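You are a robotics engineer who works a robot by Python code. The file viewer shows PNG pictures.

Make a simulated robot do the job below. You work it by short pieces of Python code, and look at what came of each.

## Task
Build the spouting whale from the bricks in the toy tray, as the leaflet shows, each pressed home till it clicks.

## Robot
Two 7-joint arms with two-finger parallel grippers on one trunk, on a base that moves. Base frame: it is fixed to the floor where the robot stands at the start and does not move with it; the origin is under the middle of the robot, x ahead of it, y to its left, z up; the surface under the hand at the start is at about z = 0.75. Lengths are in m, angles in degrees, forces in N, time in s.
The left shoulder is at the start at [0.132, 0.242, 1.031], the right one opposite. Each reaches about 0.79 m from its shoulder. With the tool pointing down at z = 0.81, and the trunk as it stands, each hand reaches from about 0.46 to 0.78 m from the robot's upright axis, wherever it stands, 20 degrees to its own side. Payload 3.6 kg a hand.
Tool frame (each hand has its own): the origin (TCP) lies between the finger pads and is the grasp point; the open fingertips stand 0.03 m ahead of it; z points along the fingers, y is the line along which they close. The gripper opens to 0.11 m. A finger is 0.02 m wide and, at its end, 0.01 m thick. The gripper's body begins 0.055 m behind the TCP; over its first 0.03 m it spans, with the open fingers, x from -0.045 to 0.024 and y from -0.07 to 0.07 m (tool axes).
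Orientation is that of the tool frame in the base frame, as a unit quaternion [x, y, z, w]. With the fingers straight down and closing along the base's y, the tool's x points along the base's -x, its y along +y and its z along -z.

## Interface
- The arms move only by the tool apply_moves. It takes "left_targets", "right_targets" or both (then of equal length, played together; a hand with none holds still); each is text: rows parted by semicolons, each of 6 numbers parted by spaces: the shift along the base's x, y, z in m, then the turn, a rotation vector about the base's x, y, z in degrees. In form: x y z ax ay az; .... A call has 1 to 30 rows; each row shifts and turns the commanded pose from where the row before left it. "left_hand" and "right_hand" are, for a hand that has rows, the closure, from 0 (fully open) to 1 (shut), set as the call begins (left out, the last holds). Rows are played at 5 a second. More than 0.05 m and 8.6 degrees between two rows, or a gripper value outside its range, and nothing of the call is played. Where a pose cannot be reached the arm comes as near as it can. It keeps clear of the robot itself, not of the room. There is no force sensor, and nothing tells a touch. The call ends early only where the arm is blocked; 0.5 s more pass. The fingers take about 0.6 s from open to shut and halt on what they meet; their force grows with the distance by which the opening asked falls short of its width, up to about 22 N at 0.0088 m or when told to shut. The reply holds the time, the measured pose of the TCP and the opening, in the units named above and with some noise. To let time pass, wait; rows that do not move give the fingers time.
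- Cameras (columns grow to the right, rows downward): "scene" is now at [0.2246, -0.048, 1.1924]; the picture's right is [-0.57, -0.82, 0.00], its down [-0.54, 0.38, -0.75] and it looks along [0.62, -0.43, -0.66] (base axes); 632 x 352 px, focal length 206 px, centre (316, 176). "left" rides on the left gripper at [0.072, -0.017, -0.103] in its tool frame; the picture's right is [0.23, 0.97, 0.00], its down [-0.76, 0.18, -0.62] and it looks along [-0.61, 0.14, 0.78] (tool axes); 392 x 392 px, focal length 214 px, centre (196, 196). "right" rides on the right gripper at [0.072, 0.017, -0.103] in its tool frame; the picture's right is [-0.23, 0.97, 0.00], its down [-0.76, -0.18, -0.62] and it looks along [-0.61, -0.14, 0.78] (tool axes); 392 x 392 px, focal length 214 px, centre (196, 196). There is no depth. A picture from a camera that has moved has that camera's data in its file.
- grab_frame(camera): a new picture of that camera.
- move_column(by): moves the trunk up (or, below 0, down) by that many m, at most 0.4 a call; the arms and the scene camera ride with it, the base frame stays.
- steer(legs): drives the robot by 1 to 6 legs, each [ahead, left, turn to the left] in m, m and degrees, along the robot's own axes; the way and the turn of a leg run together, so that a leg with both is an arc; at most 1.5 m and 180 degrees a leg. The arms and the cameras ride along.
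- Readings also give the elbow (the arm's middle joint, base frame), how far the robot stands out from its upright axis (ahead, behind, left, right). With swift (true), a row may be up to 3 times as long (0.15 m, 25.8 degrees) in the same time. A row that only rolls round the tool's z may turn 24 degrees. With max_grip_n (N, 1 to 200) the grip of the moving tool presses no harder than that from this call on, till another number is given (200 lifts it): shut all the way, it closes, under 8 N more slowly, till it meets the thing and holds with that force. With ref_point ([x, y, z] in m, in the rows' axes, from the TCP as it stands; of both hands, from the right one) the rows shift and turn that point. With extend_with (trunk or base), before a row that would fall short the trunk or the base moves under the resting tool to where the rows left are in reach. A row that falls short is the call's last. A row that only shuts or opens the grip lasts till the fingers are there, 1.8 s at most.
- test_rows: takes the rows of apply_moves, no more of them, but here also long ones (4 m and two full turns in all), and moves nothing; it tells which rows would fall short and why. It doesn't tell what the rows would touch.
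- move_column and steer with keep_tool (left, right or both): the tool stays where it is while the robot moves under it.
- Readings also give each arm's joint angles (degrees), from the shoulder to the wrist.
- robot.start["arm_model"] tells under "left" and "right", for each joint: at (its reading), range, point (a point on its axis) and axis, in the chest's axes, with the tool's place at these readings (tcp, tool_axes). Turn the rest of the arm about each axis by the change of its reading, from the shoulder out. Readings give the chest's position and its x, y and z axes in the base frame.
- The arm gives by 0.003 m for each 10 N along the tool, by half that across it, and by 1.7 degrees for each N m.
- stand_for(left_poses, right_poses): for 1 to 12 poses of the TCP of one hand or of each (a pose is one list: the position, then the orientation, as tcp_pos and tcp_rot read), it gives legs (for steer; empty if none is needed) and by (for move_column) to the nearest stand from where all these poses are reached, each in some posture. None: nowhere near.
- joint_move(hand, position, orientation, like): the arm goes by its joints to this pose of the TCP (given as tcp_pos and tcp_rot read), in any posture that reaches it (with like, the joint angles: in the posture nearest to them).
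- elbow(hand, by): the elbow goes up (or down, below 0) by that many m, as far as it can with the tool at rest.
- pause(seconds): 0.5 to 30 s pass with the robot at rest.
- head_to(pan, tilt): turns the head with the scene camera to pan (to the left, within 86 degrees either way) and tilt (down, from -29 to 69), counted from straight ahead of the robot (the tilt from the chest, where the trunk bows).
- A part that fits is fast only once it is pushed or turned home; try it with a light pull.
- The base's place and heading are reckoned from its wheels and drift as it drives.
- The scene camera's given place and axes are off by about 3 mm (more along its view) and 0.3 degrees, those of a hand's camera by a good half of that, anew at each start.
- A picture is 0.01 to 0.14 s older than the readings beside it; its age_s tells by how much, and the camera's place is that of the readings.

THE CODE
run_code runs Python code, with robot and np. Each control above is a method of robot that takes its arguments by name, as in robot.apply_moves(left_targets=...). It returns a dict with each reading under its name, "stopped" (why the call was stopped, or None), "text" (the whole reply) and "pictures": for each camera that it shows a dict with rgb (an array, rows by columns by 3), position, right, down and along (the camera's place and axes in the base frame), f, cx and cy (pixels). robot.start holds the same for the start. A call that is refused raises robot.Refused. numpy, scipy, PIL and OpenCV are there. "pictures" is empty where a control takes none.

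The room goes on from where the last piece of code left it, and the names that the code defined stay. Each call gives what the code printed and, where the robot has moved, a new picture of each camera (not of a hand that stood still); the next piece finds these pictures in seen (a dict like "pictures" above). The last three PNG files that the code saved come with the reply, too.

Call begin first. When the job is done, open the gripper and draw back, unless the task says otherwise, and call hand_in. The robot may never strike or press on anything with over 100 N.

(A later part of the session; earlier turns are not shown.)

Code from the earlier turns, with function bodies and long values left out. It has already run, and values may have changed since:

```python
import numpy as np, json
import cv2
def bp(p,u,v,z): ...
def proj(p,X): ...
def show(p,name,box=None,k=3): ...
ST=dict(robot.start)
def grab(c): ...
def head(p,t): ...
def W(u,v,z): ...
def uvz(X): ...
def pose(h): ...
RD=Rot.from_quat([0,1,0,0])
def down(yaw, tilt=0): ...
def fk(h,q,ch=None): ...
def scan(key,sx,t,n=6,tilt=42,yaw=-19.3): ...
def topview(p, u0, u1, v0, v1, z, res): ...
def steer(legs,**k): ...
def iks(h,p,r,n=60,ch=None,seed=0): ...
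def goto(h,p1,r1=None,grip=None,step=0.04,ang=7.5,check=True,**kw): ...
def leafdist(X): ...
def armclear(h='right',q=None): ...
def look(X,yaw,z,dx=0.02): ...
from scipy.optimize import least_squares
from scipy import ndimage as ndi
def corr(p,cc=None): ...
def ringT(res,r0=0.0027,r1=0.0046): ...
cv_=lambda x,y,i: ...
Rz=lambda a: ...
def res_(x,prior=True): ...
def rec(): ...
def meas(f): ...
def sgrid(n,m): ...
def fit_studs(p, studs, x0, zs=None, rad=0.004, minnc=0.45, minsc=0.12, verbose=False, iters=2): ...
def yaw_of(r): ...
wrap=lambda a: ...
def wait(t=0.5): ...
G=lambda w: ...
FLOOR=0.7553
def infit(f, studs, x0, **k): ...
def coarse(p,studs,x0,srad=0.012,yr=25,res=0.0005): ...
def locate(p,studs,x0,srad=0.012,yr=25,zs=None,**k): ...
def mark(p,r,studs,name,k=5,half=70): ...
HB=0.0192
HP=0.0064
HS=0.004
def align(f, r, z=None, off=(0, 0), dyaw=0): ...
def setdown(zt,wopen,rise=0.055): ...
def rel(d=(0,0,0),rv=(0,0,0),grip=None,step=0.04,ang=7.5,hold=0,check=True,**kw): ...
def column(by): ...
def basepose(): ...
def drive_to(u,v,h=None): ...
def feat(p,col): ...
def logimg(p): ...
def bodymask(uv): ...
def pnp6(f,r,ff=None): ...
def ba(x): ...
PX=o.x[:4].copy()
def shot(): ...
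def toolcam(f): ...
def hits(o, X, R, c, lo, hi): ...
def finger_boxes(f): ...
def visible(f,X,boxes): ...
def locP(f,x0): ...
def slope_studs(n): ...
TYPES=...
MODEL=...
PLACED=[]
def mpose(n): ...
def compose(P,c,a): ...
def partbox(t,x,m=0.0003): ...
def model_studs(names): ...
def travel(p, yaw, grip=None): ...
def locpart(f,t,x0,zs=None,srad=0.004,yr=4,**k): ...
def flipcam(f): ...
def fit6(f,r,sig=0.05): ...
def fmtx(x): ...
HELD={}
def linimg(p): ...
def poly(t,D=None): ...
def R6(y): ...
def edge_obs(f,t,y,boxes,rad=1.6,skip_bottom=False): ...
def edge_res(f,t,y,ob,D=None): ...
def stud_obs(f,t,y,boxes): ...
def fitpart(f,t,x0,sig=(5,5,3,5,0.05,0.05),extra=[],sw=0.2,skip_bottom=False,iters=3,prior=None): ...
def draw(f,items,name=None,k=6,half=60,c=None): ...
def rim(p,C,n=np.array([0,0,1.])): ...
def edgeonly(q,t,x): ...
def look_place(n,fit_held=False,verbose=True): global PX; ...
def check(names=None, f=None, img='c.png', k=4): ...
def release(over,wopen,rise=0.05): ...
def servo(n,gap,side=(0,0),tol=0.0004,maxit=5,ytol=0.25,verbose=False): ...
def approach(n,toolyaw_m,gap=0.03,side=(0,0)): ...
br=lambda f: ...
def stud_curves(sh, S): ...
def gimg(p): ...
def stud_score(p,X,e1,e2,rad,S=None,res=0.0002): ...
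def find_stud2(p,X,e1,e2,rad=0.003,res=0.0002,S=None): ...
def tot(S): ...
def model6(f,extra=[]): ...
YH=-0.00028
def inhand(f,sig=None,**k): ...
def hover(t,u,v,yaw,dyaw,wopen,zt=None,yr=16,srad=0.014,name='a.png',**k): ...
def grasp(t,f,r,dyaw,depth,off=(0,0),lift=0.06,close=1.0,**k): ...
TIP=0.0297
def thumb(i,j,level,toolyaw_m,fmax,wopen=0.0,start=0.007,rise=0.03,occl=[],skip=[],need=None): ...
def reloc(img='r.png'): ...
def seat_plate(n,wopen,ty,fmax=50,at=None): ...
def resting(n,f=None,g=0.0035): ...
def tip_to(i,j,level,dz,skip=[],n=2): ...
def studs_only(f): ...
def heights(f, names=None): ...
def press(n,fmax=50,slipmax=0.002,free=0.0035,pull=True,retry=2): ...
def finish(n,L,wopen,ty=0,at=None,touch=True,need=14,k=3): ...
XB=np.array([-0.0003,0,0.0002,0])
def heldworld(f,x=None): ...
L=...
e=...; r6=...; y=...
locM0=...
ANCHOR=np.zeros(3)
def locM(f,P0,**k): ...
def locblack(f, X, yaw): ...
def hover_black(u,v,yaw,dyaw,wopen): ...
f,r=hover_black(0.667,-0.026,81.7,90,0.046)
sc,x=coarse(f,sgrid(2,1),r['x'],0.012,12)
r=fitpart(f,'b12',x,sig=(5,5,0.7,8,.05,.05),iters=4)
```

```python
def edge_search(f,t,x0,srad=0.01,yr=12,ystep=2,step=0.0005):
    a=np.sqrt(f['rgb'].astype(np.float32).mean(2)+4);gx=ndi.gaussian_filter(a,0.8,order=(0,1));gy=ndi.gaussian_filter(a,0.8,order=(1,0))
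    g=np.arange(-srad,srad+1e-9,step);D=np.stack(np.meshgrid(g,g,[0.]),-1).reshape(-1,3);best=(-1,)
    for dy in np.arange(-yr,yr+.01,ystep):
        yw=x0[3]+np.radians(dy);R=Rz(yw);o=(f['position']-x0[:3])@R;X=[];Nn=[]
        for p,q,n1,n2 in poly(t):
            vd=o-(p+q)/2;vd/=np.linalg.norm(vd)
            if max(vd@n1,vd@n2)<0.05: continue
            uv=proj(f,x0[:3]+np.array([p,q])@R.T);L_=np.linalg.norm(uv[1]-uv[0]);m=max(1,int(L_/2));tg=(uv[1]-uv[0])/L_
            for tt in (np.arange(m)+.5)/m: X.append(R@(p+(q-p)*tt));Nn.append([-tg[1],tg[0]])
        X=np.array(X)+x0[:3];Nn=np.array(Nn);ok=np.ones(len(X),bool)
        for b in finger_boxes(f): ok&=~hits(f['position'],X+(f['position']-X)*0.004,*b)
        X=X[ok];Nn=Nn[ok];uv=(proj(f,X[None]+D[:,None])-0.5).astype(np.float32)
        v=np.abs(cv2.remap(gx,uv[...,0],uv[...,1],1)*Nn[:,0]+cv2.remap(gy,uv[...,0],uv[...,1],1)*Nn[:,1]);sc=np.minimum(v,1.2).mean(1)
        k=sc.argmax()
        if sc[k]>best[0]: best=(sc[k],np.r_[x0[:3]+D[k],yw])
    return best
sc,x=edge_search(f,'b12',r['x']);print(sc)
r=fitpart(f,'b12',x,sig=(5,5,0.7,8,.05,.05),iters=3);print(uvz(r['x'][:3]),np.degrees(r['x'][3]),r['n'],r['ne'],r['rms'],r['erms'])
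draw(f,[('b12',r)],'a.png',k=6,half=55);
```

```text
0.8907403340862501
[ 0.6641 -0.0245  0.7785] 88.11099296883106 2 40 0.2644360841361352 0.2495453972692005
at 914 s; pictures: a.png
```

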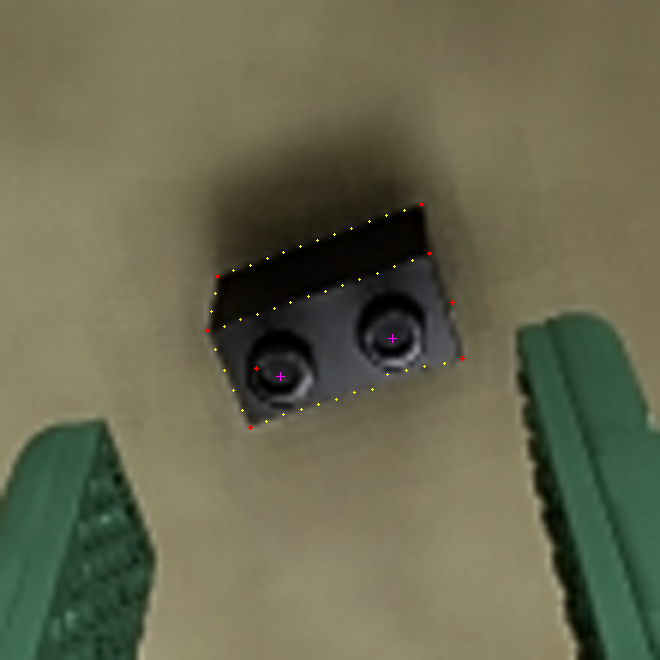

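```python
def grasp(t,f,r,dyaw,depth,off=(0,0),lift=0.06,close=1.0,**k):
    def again(r):
        f=shot();x=r['x'].copy()
        if t!='b12':
            r0=fit_studs(f,TYPES[t][3][visible(f,x[:3]+TYPES[t][3]@Rz(x[3]).T,finger_boxes(f))],x,zs=0.0008,rad=0.0035)
            if r0 is not None and np.linalg.norm(r0['x'][:3]-x[:3])<0.005: x=r0['x']
        else: x=edge_search(f,t,x,0.004,2,1)[1]
        a=fitpart(f,t,x,sig=(5,5,1.5 if t!='b12' else 0.7,5,0.05,0.05));return f,a
    align(f,r,off=off,dyaw=dyaw);wait()
    f,r=again(r)
    align(f,r,z=r['x'][2]+TIP-depth+0.004,off=off,dyaw=dyaw);wait()
    f,r=again(r)
    align(f,r,z=r['x'][2]+TIP-depth,off=off,dyaw=dyaw);wait()
    f,r=again(r)
    Rf=(f['R']*RD.inv());x=np.r_[Rf.inv().apply(r['x'][:3]-f['p']),np.radians(wrap(np.degrees(r['x'][3])-yaw_of(f['R'])))]
    print('before closing',fmtx(x),'depth %.2f'%((x[2]+TIP)*1000),'rms %.2f %.2f'%(r['rms'],r['erms']),'world z %.4f'%r['x'][2])
    assert abs(x[1])<0.002 and abs(x[2]+TIP-depth)<0.002
    rel(grip=close,hold=3);w=ST['right_width']
    HELD.update(t=t,x=x.copy(),x0=x.copy(),f0=f)
    HELD['x'][1]=YH;HELD['x'][3]=np.radians(-dyaw)
    rel([0,0,0.004]);rel([0,0,lift-0.004],step=0.015);wait()
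    f2=shot();a,q=inhand(f2);b,_=inhand(f2,sig=(5,5,3,3,5,5));HELD['x']=a['x'];HELD['f']=f2
    print('width',w,f2['w'],'in hand',fmtx(a['x']),'6dof',fmtx(b['y']),'n',a['n'],a['ne'],'rms %.2f %.2f'%(a['rms'],a['erms']))
    return draw(q,[(t,a)],'g.png',k=4,half=75,c=(196,160))
def approach(n,toolyaw_m,gap=0.03,side=(0,0),refit=True):
    ANCHOR[:]=mpose(n)[0]-[0,0,TYPES[MODEL[n][0]][2]*HP]
    T=compose(PX,*mpose(n));yaw=np.degrees(PX[3])+toolyaw_m
    p=T[:3]-Rz(np.radians(yaw))@HELD['x'][:3]
    top=max([0]+[mpose(k)[0][2] for k in PLACED])+PX[2]
    zs=max(0.85,top+0.065,p[2]+gap)
    if pose('right')[0][2]<zs-0.003: rel([0,0,zs-pose('right')[0][2]])
    travel(np.r_[p[:2],zs],yaw);wait()
    L=look_place(n);a,q=inhand(L['f']);print('in hand now',fmtx(a['x']),ST['right_joint angles'])
    if refit:
        assert np.linalg.norm(a['x'][:3]-HELD['x'][:3])<0.0018
        HELD['x']=(HELD['x']+a['x'])/2
    return servo(n,gap,side,tol=0.0006)
_=grasp('b12',f,r,90,0.0152,off=(0,-0.0035))
L=approach('e2',-90,gap=0.028,side=(0,0.002),refit=False)
L=servo('e2',0.008,side=(0,0.0016))
draw(L['f'],[(None,L['r'])],'a.png',k=4,half=90,c=(196,130))
```

```text
before closing (3.69 -0.36 -14.73 | -90.00) depth 14.97 rms 0.28 0.18 world z 0.7784
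width 0.0307 0.0307 in hand (4.05 -0.28 -14.57 | -90.02) 6dof (4.02 -0.32 -14.44 | -90.79 -0.26 -0.60) n 2 32 rms 0.18 0.16
err model axes (0.60 1.57 50.06 | -0.12) studs 31 / 33 rms 0.14  w 30.7
in hand now (4.03 -0.28 -14.32 | -90.02) [140.4, 15.4, -108.5, 111.5, 138.4, -84.9, 120.4]
servo 1 (0.14 2.48 27.77 | -0.11) studs 26 / 26 rms 0.12
servo 2 (-0.36 1.54 8.35 | -0.10) studs 26 / 26 rms 0.15
at 929 s; pictures: scene, right, g.png, a.png
```

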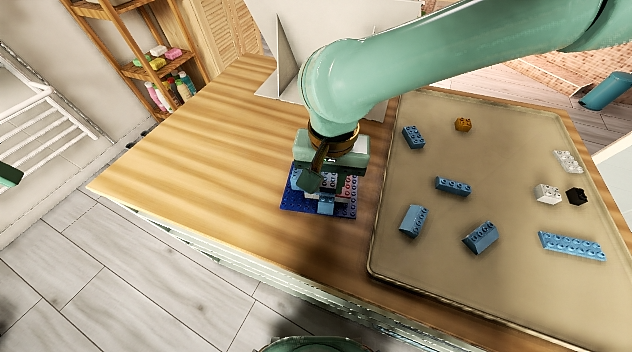

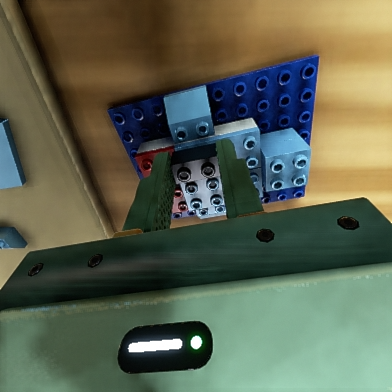

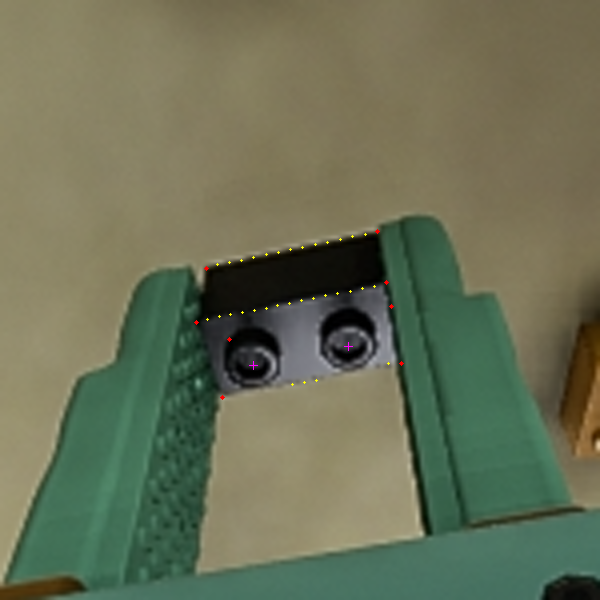

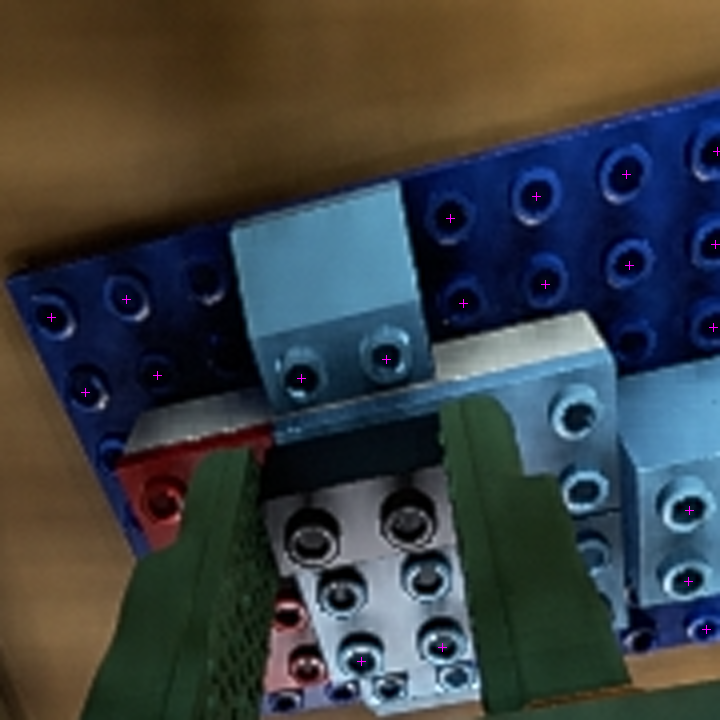

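```python
L=servo('e2',0.0062,side=(0,0.0001))
L=press('e2',fmax=22)
if L['ok']: finish('e2',L,0.042,ty=-90,at=(3.5,5.2),need=12)
```

```text
servo 2 (0.26 -0.02 6.75 | -0.14) studs 26 / 26 rms 0.18
6.7/0N(0.3,-0.0) 5.5/-1N(-0.5,-0.2) 4.5/-1N(0.7,-0.0) 3.9/1N(-0.2,0.5) 2.9/0N(-0.1,-0.3) 2.5/3N(-0.1,-0.3) 1.8/3N(-0.1,-0.2) 0.9/4N(-0.1,-0.3) -0.0/4N(-0.0,-0.3) -0.3/7N(-0.0,-0.3) -0.3/11N -0.3/16N -0.4/21N
clicked (0.01 -0.24 -0.37 | 0.02) slip 0.00
thumb (3.5, 5.2) 7.1/0N 6.0/0N 5.0/1N 4.0/2N 2.8/2N 1.2/0N 0.3/1N 0.2/5N 0.2/10N 0.1/15N | lateral [0.3 0.4] studs 31
{'e2': '0.79±0.33(2)'}
at 967 s; pictures: scene, right, c.png
```

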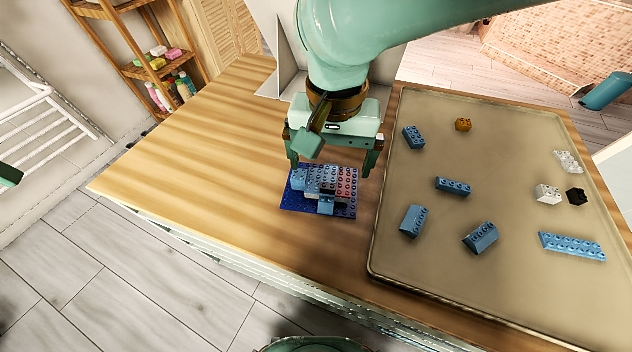

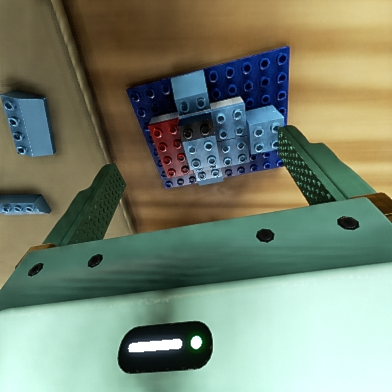

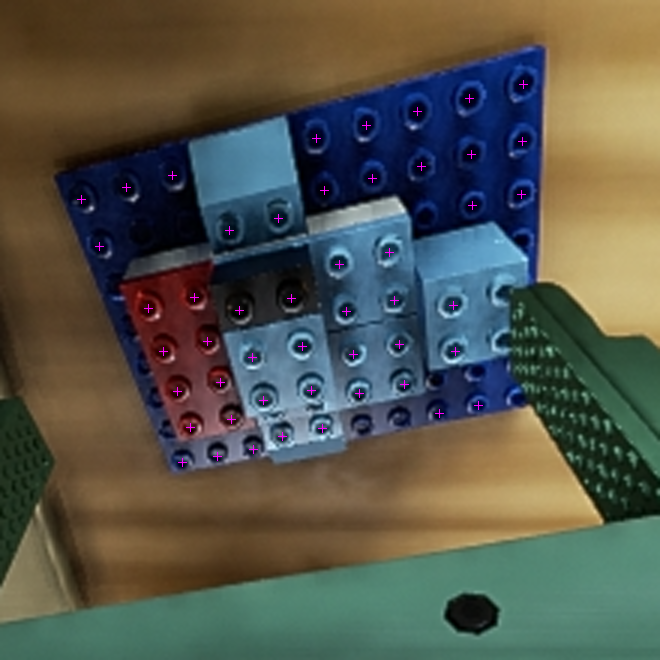

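```python
def hover_black(u,v,yaw,dyaw,wopen):
    X=W(u,v,FLOOR+HB+HS);top=max(mpose(k_)[0][2] for k_ in PLACED)+PX[2];zs=max(0.87,top+0.06)
    if pose('right')[0][2]<zs: rel([0,0,zs-pose('right')[0][2]])
    travel(np.r_[X[:2],zs],yaw+dyaw,grip=G(wopen));travel(np.r_[X[:2],0.835],yaw+dyaw);wait()
    f=shot();sc,x=edge_search(f,'b12',np.r_[X,np.radians(yaw)],0.011,8)
    r=fitpart(f,'b12',x,sig=(5,5,0.7,8,.05,.05));print('black uvz',uvz(r['x'][:3]),'yaw %.1f'%np.degrees(r['x'][3]),sc,r['n'],r['ne'],'rms %.2f %.2f'%(r['rms'],r['erms']),ST['right_joint angles'])
    draw(f,[('b12',r)],'a.png',k=5,half=55);return f,r
f,r=hover_black(0.778,0.097,160.7,90,0.046)
```

```text
black uvz [0.7743 0.0932 0.7776] yaw 160.6 1.1122213657783184 2 38 rms 0.89 0.12 [128.4, 90.9, -102.8, 97.4, 129.4, -116.7, -24.5]
at 972 s; pictures: scene, right, a.png
```

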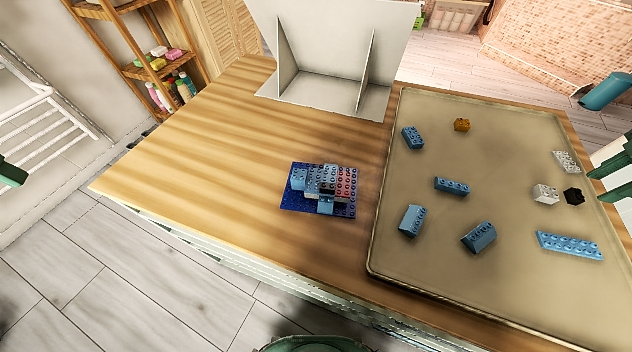

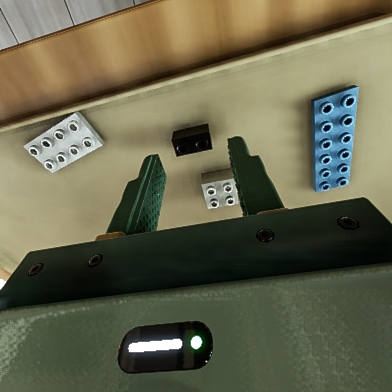

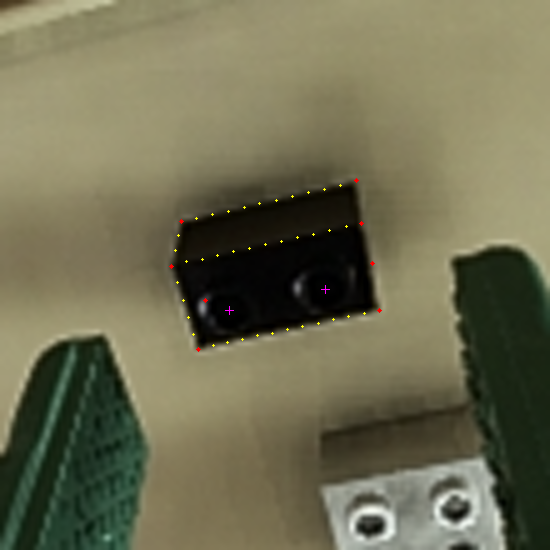

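```python
_=grasp('b12',f,r,90,0.0152,off=(0,0.0035))
L=approach('e1',-90,gap=0.028,side=(0,-0.002),refit=False)
L=servo('e1',0.008,side=(0,-0.0016))
draw(L['f'],[(None,L['r'])],'a.png',k=4,half=90,c=(196,130))
```

```text
before closing (-3.92 -0.20 -14.62 | -89.96) depth 15.08 rms 0.00 0.06 world z 0.7778
width 0.0303 0.0303 in hand (-3.87 -0.30 -14.55 | -90.02) 6dof (-3.89 -0.48 -14.64 | -90.31 0.39 -0.01) n 0 36 rms 0.00 0.13
err model axes (0.14 0.80 50.05 | 0.03) studs 39 / 41 rms 0.22  w 30.3
in hand now (-3.80 -0.30 -14.29 | -90.02) [133.3, 16.2, -106.0, 100.0, 138.1, -93.0, 114.5]
servo 3 (-0.06 -2.14 27.92 | -0.24) studs 36 / 37 rms 0.21
servo 5 (-0.27 -1.47 8.06 | 0.07) studs 34 / 36 rms 0.26
at 994 s; pictures: scene, right, g.png, a.png
```

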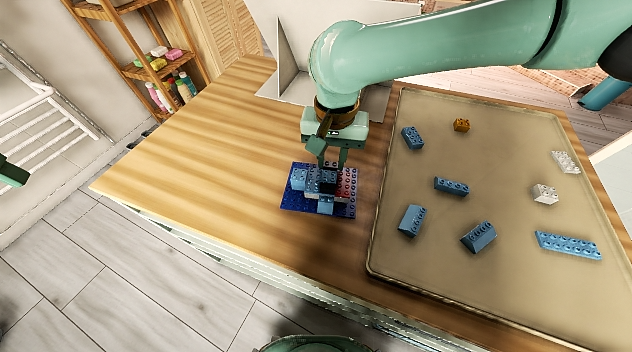

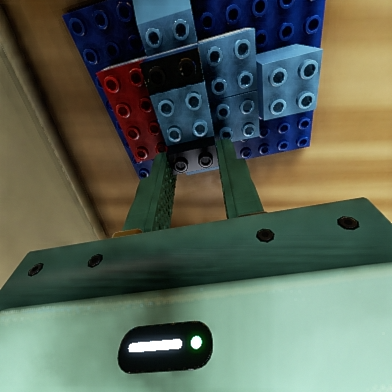

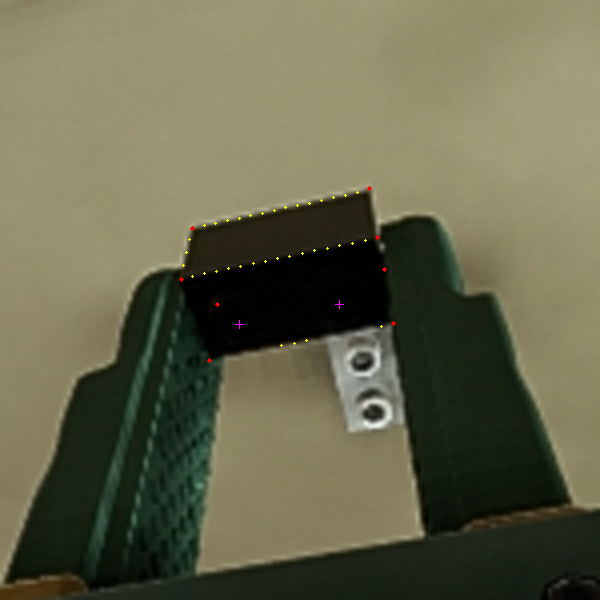

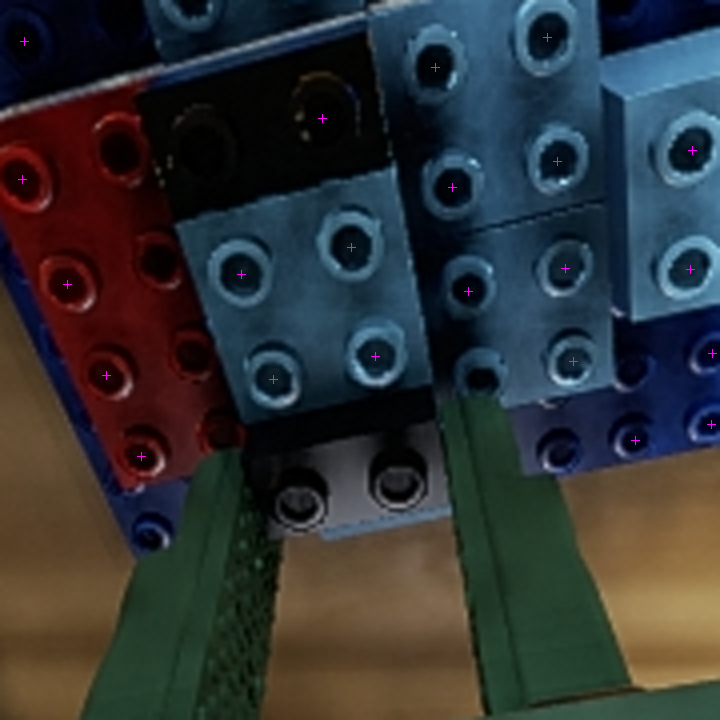

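```python
def model_studs(names):
    S=[sgrid(10,8)];own=['base']*80
    for n in names:
        if MODEL[n][0]=='b12': continue
        c,a=mpose(n);s_=c+TYPES[MODEL[n][0]][3]@Rz(a).T;S.append(s_);own+=[n]*len(s_)
    return np.vstack(S),np.array(own)
L=servo('e1',0.0062,side=(0,-0.0001))
L=press('e1',fmax=22)
if L['ok']:
    finish('e1',L,0.042,ty=-90,at=(3.5,1.8),need=12)
    rel([0,0,0.02]);travel(W(0.78,-0.17,0.87),281.7,grip=G(0.078));head(-5,25);S_=grab('scene')
    T,A,pts,_=fk('right',ST['right_joint angles']);im=cv2.resize(S_['rgb'],None,fx=2.5,fy=2.5,interpolation=cv2.INTER_CUBIC)
    for X,rr in((pts[5],0.06),(pts[5],0.09),(W(0.625,-0.327,1.01),0.004)):
        c=proj(S_,X)*2.5;d=(X-S_['position'])@S_['along'];cv2.circle(im,(int(c[0]),int(c[1])),int(rr/d*S_['f']*2.5),(255,0,0),1)
    show(im,'a.png',k=1)
```

```text
servo 2 (-0.13 -0.18 6.40 | 0.12) studs 33 / 33 rms 0.17
6.4/0N(-0.1,-0.2) 4.8/-2N(0.1,-0.7) 4.2/-1N(0.1,-0.2) 3.5/0N(0.1,-0.6) 2.8/1N(0.1,-0.1) 1.8/1N(-0.1,-0.5) 1.8/5N(-0.2,-0.4) 1.3/6N(-0.2,-0.3) -0.6/5N(-0.1,-0.4) -1.1/8N(-0.1,-0.4) -1.2/13N
clicked (-0.10 -0.38 -1.15 | 0.11) slip 0.00
thumb (3.5, 1.8) 7.0/0N 6.0/1N 5.3/2N 3.7/1N 2.5/1N 1.4/1N 0.2/1N 0.2/5N 0.2/10N 0.2/15N | lateral [-0.   0.4] studs 37
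{}
at 1034 s; pictures: scene, right, c.png, a.png
```

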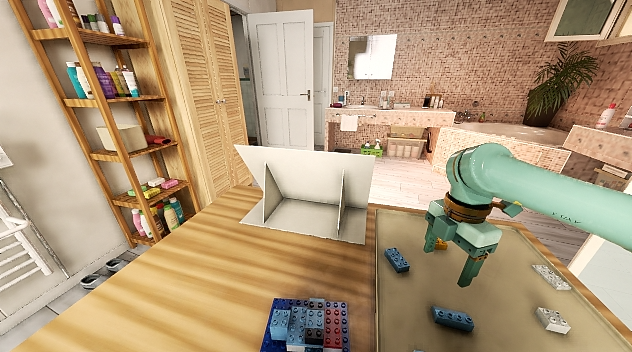

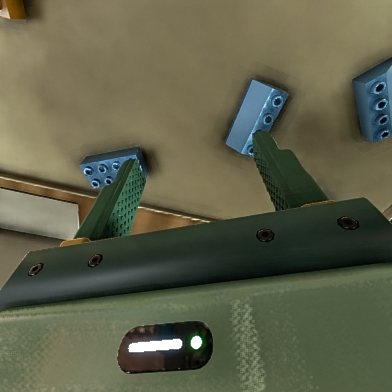

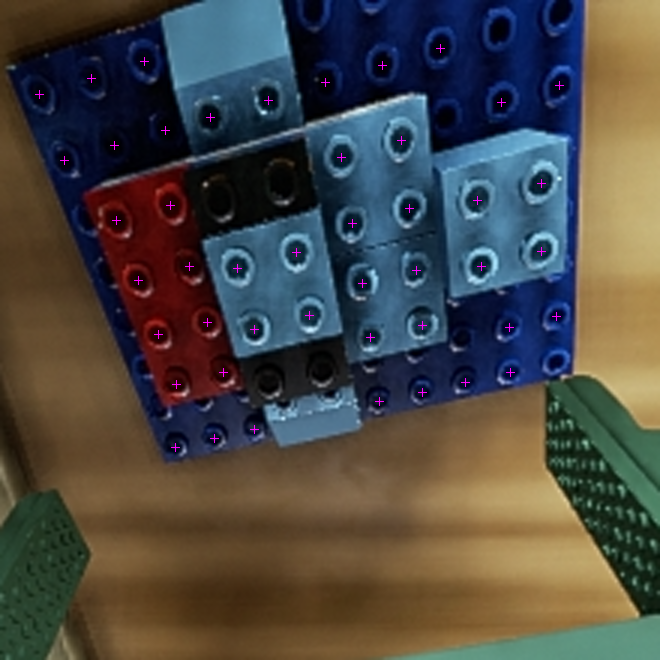

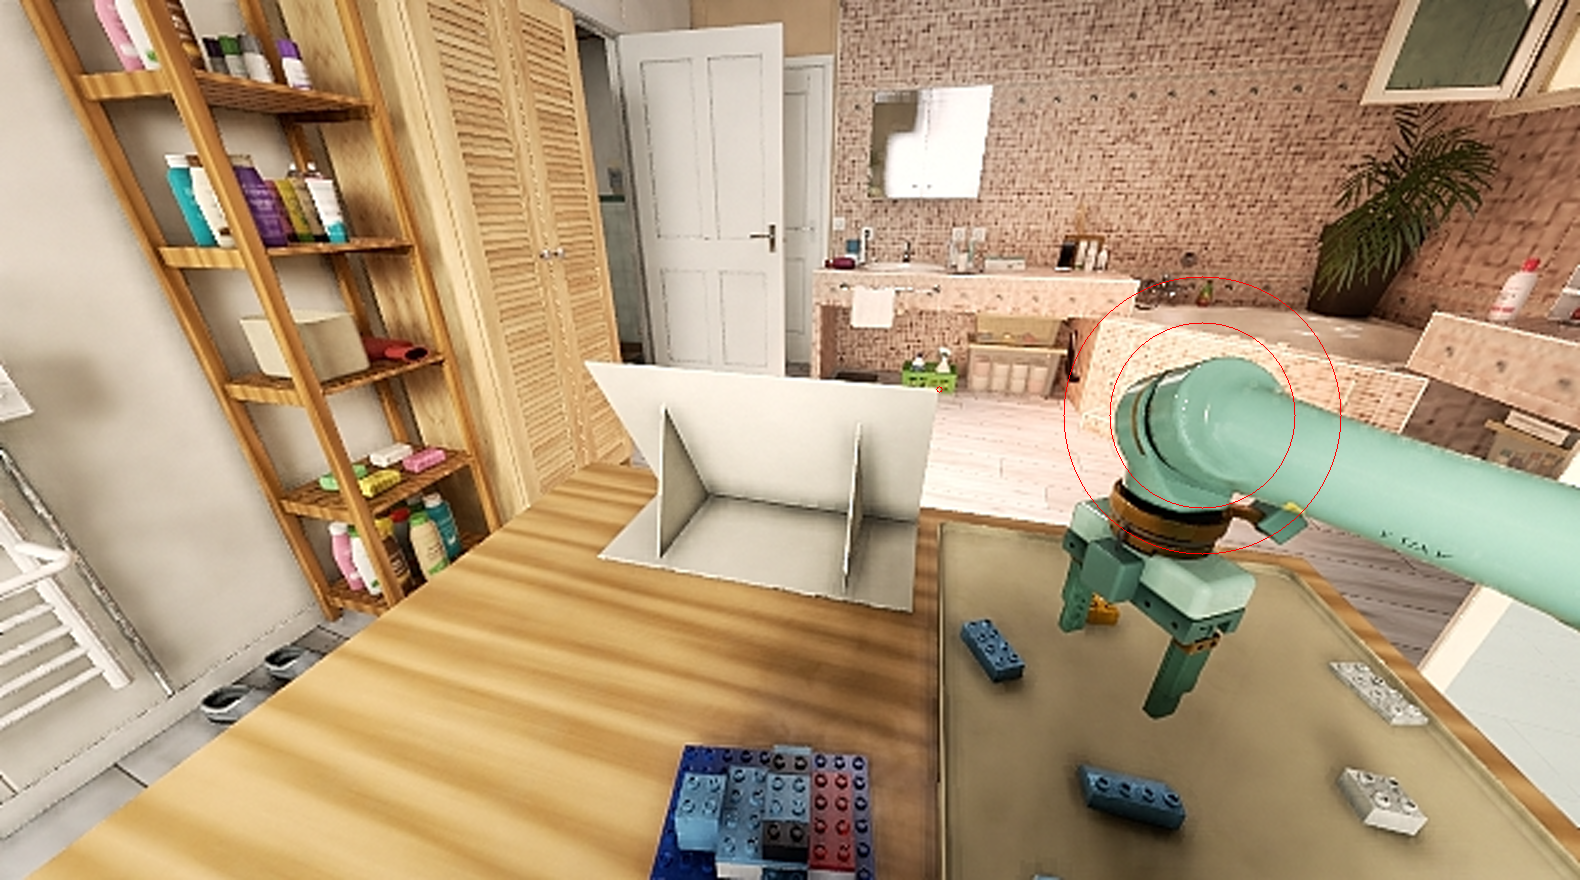

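```python
print(PLACED, HELD.keys(), uvz(pose('right')[0]), ST['right_width'])
f,r=hover('b24',0.703,-0.24,191.7,90,0.078,zt=0.836,yr=12,srad=0.012);print('clear',armclear())
```

```text
['wA', 'wB', 'wC', 't1', 'f2', 'f1', 'pA', 'pB', 'red', 'mid', 't2', 'e2', 'e1'] dict_keys([]) [ 0.7792 -0.1664  0.8694] 0.0779
b24 uvz [ 0.7112 -0.2457  0.779 ] yaw 189.5 n 8 79 rms 0.18 0.12 sc 0.67 [106.0, 39.1, -77.6, 79.2, 127.1, -122.4, -19.7]
clear 0.10563017437804462
at 1037 s; pictures: scene, right, a.png
```

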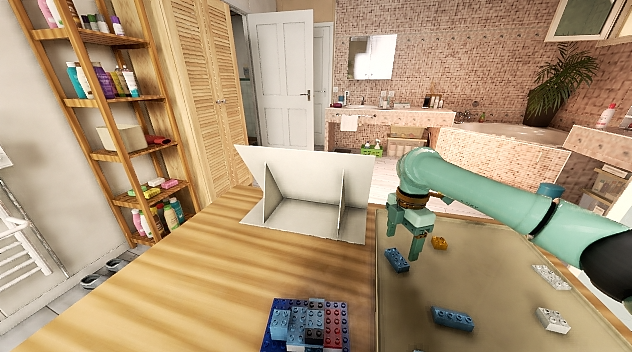

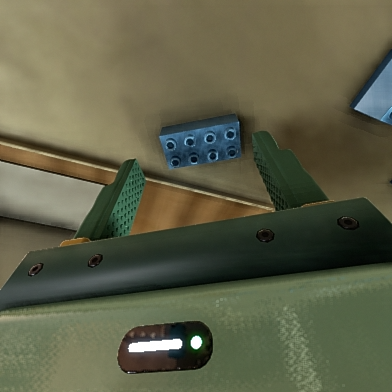

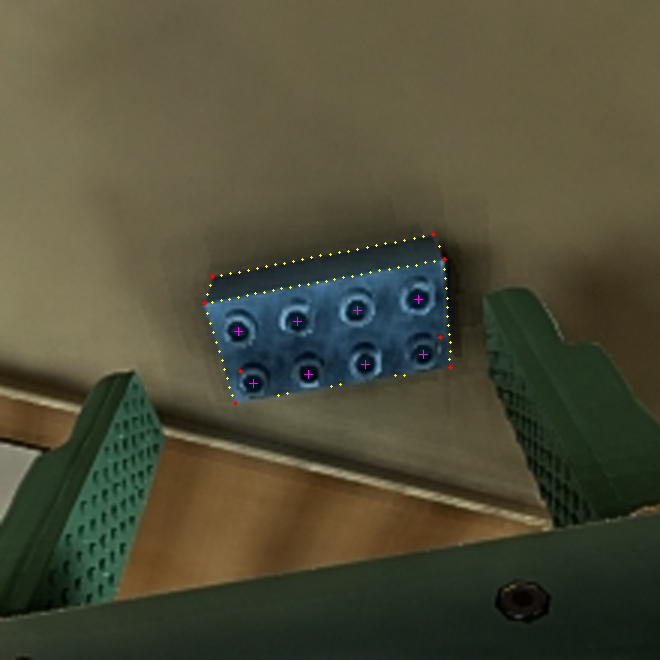

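```python
head(0,55)
rel(grip=G(0.074),hold=2);f=shot();r=fitpart(f,'b24',r['x'],sig=(5,5,1.2,5,.05,.05))
_=grasp('b24',f,r,90,0.0152);studs_only(HELD['f'])
L=approach('nose',0,gap=0.028,side=(-0.0018,0))
L=servo('nose',0.008,side=(-0.0015,0));studs_only(L['f'])
L=servo('nose',0.0062,side=(-0.0002,0))
draw(L['f'],[(None,L['r'])],'a.png',k=3,half=110,c=(196,130))
```

```text
before closing (0.27 0.55 -13.98 | -89.97) depth 15.72 rms 0.11 0.17 world z 0.7786
width 0.0626 0.0626 in hand (0.29 -0.19 -14.06 | -89.91) 6dof (0.14 -0.12 -13.83 | -89.56 0.42 0.37) n 8 82 rms 0.16 0.24
   studs only (0.32 -0.14 -14.15 | -89.88) 8 0.12
err model axes (-2.94 -0.71 49.38 | -0.27) studs 29 / 30 rms 0.13  w 62.6
in hand now (0.22 -0.21 -14.01 | -89.99) [120.3, 24.6, -89.9, 110.9, 135.8, -110.5, 40.8]
servo 2 (-1.46 0.17 28.46 | 0.13) studs 20 / 20 rms 0.14
servo 3 (-1.77 -0.24 7.90 | -0.22) studs 13 / 14 rms 0.13
   studs only (0.41 -0.17 -14.21 | -89.78) 8 0.13
servo 5 (-0.50 -0.51 5.86 | 0.28) studs 15 / 15 rms 0.15
at 1062 s; pictures: scene, right, g.png, a.png
```

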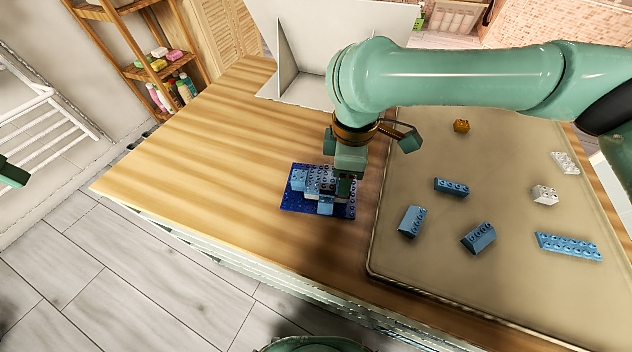

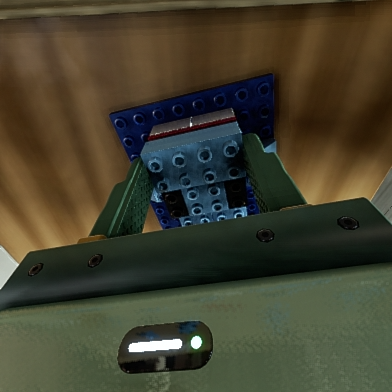

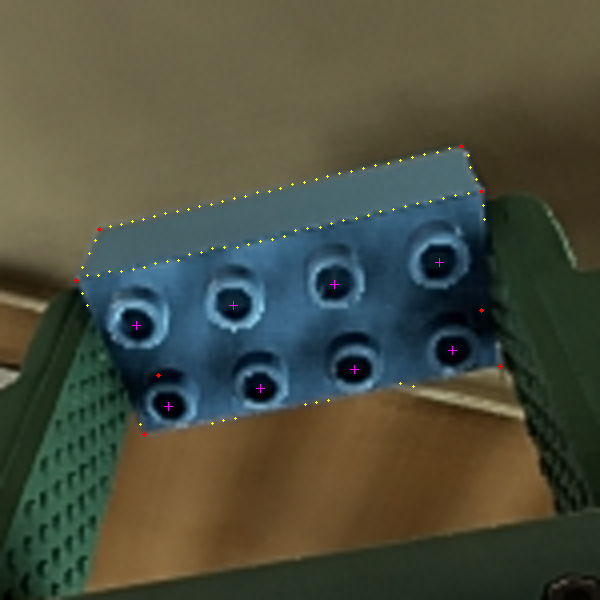

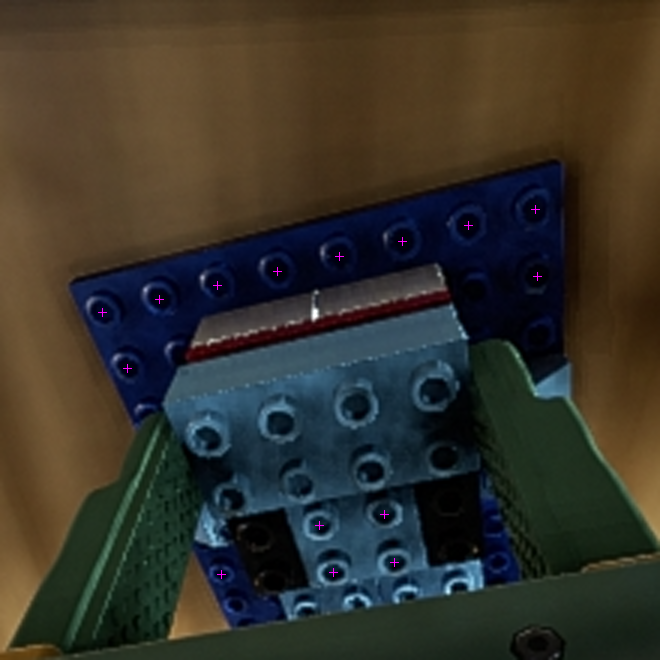

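```python
L=press('nose',fmax=46)
if L['ok']:
    finish('nose',L,0.074,ty=0,at=(1.3,3.5),need=16)
    f,r=hover('s24',0.822,-0.15,250.7,-90,0.078,zt=0.836,yr=10,srad=0.012)
```

```text
5.9/0N(-0.5,-0.5) 5.4/2N(-0.5,0.0) 4.1/1N(-0.2,0.0) 3.9/3N(-0.2,0.0) 3.6/6N(-0.1,0.1) 3.4/10N 3.4/15N 3.2/19N 2.9/24N 1.0/22N 1.1/27N
clicked (-0.25 0.19 1.11 | -0.01) slip -0.03
thumb (1.3, 3.5) 6.8/0N 5.5/-0N 4.6/1N 2.8/-1N 1.7/-1N 0.9/0N 0.9/4N 0.9/9N 0.8/14N 0.8/19N 0.1/22N 0.0/27N | lateral [-0.2  0.3] studs 17
{'nose': '0.19±0.22(8)'}
s24 uvz [ 0.8334 -0.1499  0.7787] yaw 250.8 n 4 118 rms 0.25 0.35 sc 0.48 [132.0, 63.7, -110.9, 117.7, 129.1, -101.8, 103.3]
at 1100 s; pictures: scene, right, c.png, a.png
```

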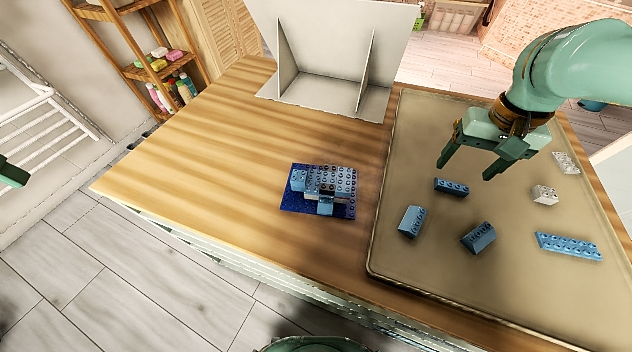

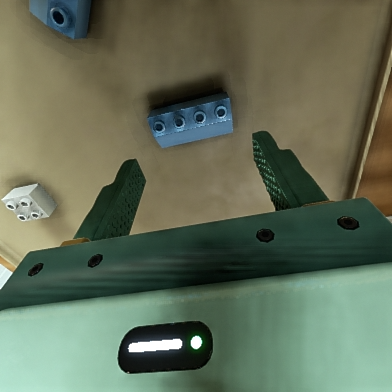

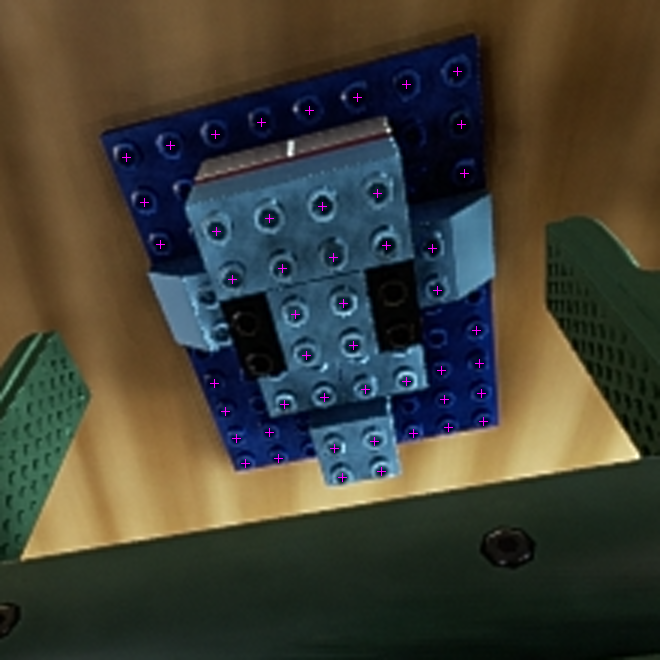

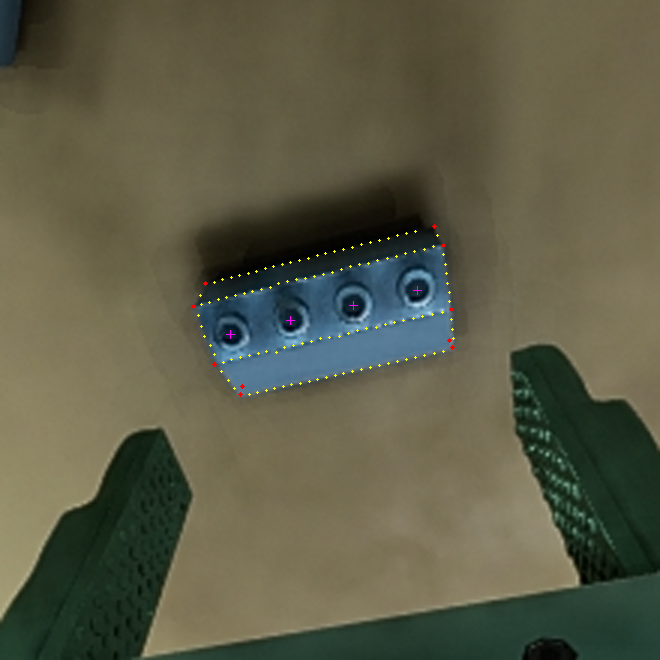

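```python
_=grasp('s24',f,r,-90,0.016);studs_only(HELD['f'])
L=approach('back',0,gap=0.028,side=(0.0015,0))
L=servo('back',0.0165,side=(0.0012,0));studs_only(L['f'])
draw(L['f'],[(None,L['r'])],'a.png',k=3,half=110,c=(196,130))
```

```text
before closing (-0.26 -0.35 -13.41 | 89.81) depth 16.29 rms 0.10 0.51 world z 0.7786
width 0.0627 0.0627 in hand (0.17 -0.27 -13.08 | 89.96) 6dof (-0.49 -0.18 -11.89 | 90.14 -1.14 -0.56) n 4 129 rms 0.12 0.54
   studs only (0.14 -0.32 -13.15 | 89.65) 4 0.03
err model axes (-0.12 -1.22 50.82 | 0.08) studs 20 / 21 rms 0.13  w 62.7
in hand now (-0.05 -0.20 -12.75 | 89.82) [119.6, 12.1, -89.3, 99.7, 135.5, -111.4, 42.0]
servo 5 (1.37 0.26 27.24 | -0.03) studs 18 / 18 rms 0.12
servo 5 (0.63 0.04 16.05 | -0.07) studs 20 / 20 rms 0.13
   studs only (0.07 -0.22 -13.00 | 89.71) 4 0.06
at 1123 s; pictures: scene, right, g.png, a.png
```

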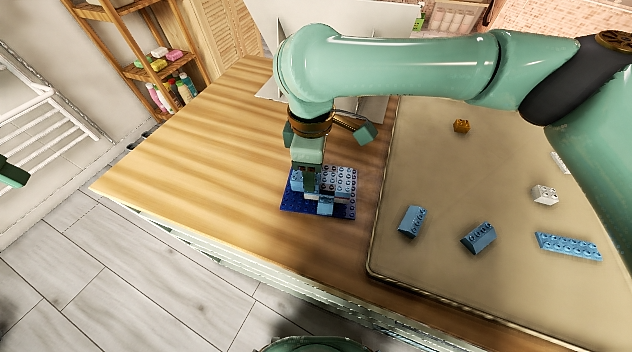

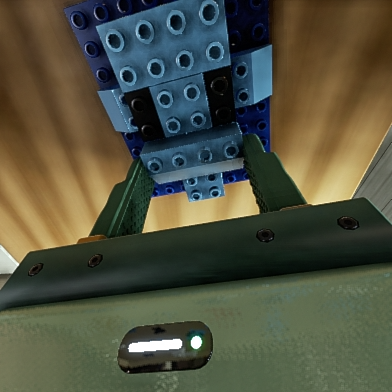

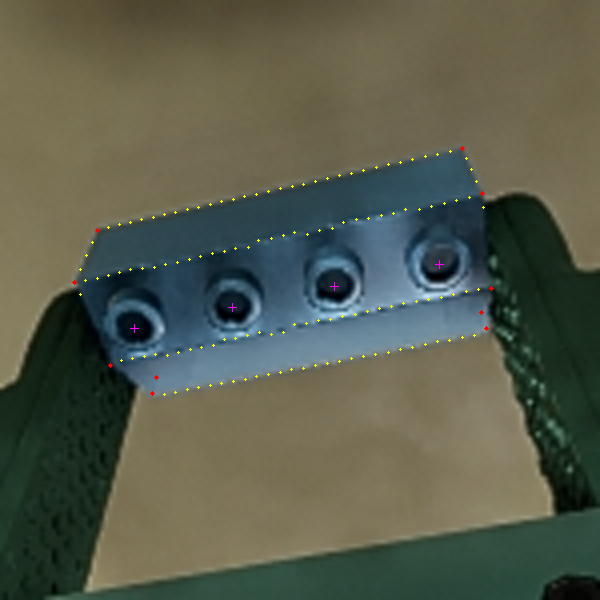

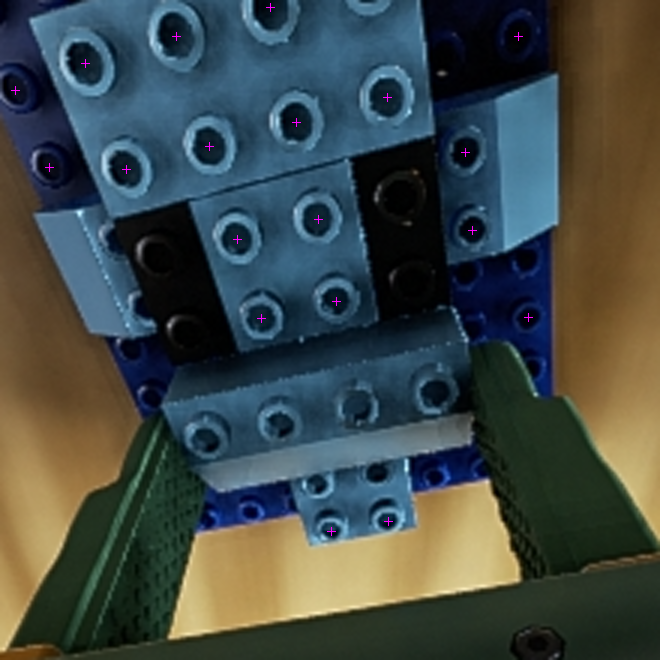

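```python
Mv=lambda x,y,z: Rz(PX[3])@np.array([x,y,z])
L=look_place('back')
rel(Mv(-L['em'][0]-0.0005,-L['em'][1]*0.6,0.0145-L['em'][2]));wait();L=look_place('back')
cg=L['em'][2]
for k in range(4):
    rel(Mv(-0.0005 if k<2 else 0,-L['em'][1]*0.5,-0.002));cg-=0.002;wait();L=look_place('back')
    if L['em'][2]-cg>0.0016: print('held up');break
```

```text
err model axes (0.63 0.04 16.04 | -0.07) studs 20 / 20 rms 0.13  w 62.7
err model axes (-0.30 0.46 15.46 | -0.04) studs 19 / 21 rms 0.13  w 62.7
err model axes (-0.66 0.43 13.05 | 0.04) studs 19 / 20 rms 0.13  w 62.7
err model axes (-0.57 0.26 10.83 | 0.07) studs 19 / 20 rms 0.13  w 62.7
err model axes (-0.69 -0.37 9.25 | 0.05) studs 17 / 18 rms 0.10  w 62.7
err model axes (-0.59 -0.18 7.34 | 0.02) studs 17 / 19 rms 0.10  w 62.7
at 1128 s; pictures: scene, right
```

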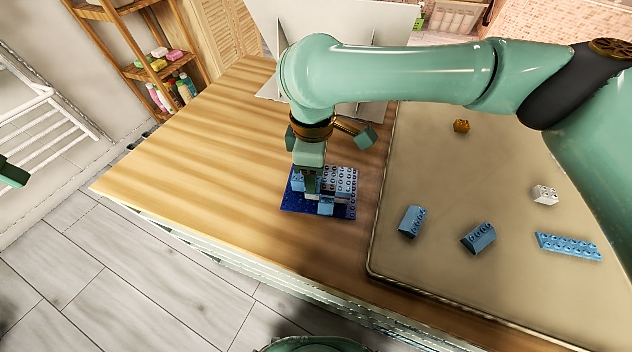

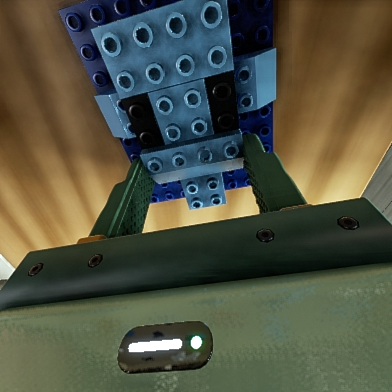

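```python
HELD['x'][0]+=0.00035
L=press('back',fmax=46)
if L['ok']:
    finish('back',L,0.074,ty=0,at=(5.2,3.5),need=32)
    f,r=hover('s24',0.937,-0.218,330.7,-90,0.078,zt=0.836,yr=12,srad=0.014)
```

```text
7.3/0N(-0.2,-0.2) 6.3/-0N(-0.1,0.1) 4.7/-2N(-0.0,0.7) 4.1/-1N(0.0,-0.2) 3.9/2N(0.0,-0.2) 3.8/5N(0.0,-0.1) 3.6/8N(-0.1,-0.1) 3.4/12N 3.3/17N 3.2/22N 3.1/26N 0.6/23N 0.5/27N
clicked (0.01 -0.08 0.47 | 0.04) slip 0.02
thumb (5.2, 3.5) 6.8/0N 6.0/1N 4.9/1N 3.5/1N 2.3/1N 0.7/-0N 0.2/2N 0.2/6N 0.1/11N 0.1/15N 0.0/20N -0.0/25N -0.1/30N -0.1/35N | lateral [0.6 0.4] studs 27
{'back': '-0.48±0.24(4)'}
s24 uvz [ 0.9469 -0.2237  0.7795] yaw 325.4 n 4 109 rms 0.17 0.28 sc 0.53 [120.9, 55.0, -95.4, 137.1, 130.3, -106.6, 55.4]
at 1168 s; pictures: scene, right, c.png, a.png
```

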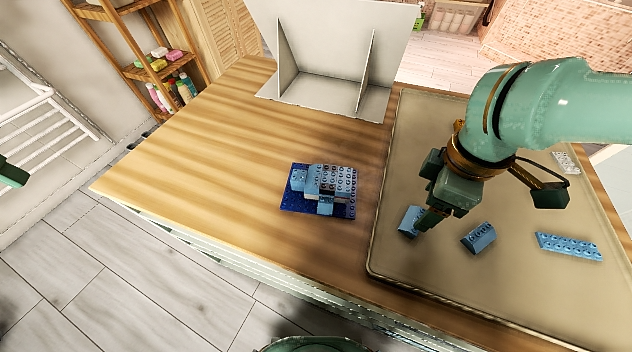

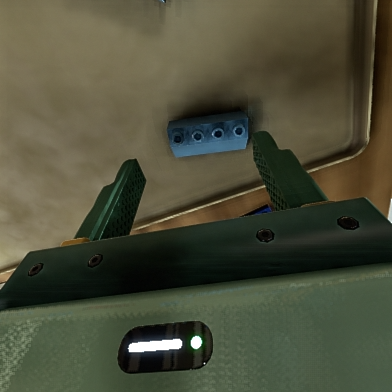

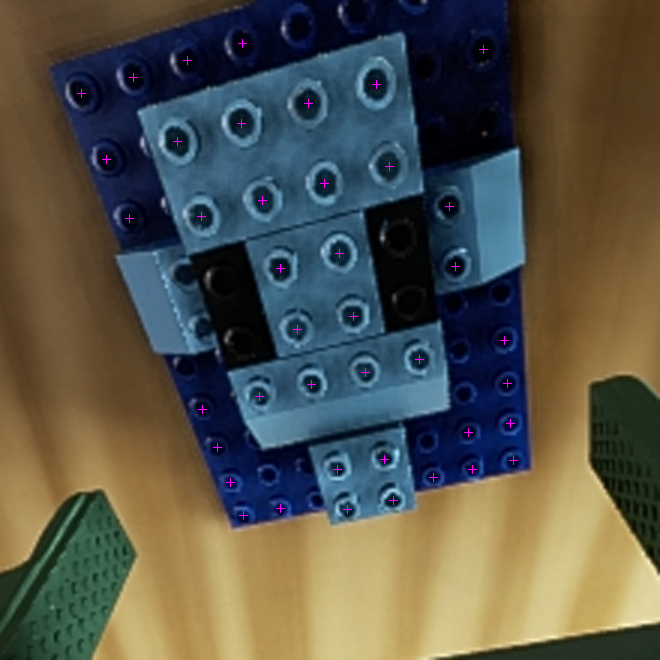

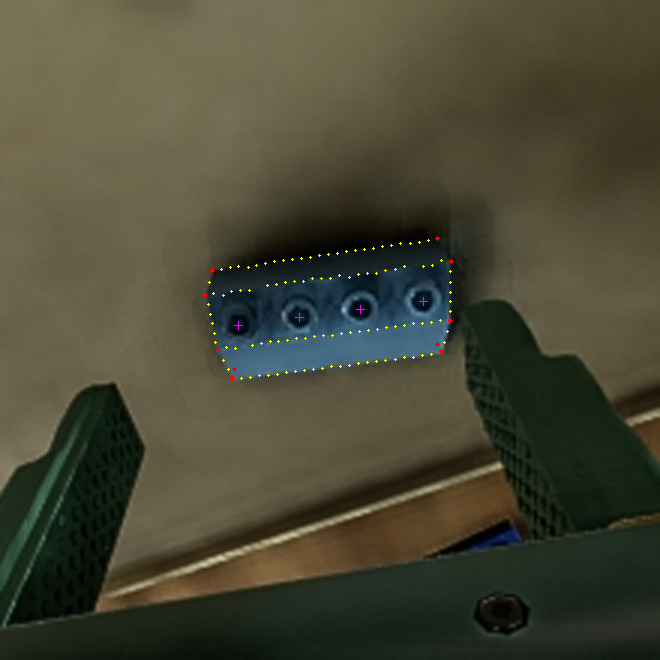

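```python
XB[:]=[0,0,-0.0002,0]
_=grasp('s24',f,r,-90,0.016);studs_only(HELD['f'])
L=approach('h2',0,gap=0.02)
L=servo('h2',0.0065);studs_only(L['f'])
draw(L['f'],[(None,L['r'])],'a.png',k=3,half=110,c=(196,130))
```

```text
before closing (-0.20 -0.35 -12.90 | 90.28) depth 16.80 rms 0.22 0.42 world z 0.7796
width 0.0626 0.0626 in hand (-0.35 -0.28 -13.33 | 90.10) 6dof (-0.71 -0.24 -12.64 | 90.49 -0.96 -0.67) n 4 130 rms 0.11 0.46
   studs only (-0.18 -0.28 -13.77 | 90.22) 4 0.04
err model axes (-0.95 2.15 32.19 | 0.11) studs 23 / 23 rms 0.21  w 62.6
in hand now (-0.53 -0.20 -13.13 | 90.04) [119.6, 18.4, -89.2, 106.3, 135.1, -110.6, 42.2]
servo 1 (0.34 0.19 20.25 | 0.04) studs 27 / 27 rms 0.16
servo 1 (-0.09 -0.38 6.88 | 0.01) studs 25 / 25 rms 0.17
   studs only (-0.14 -0.28 -13.78 | 90.06) 4 0.02
at 1182 s; pictures: scene, right, g.png, a.png
```

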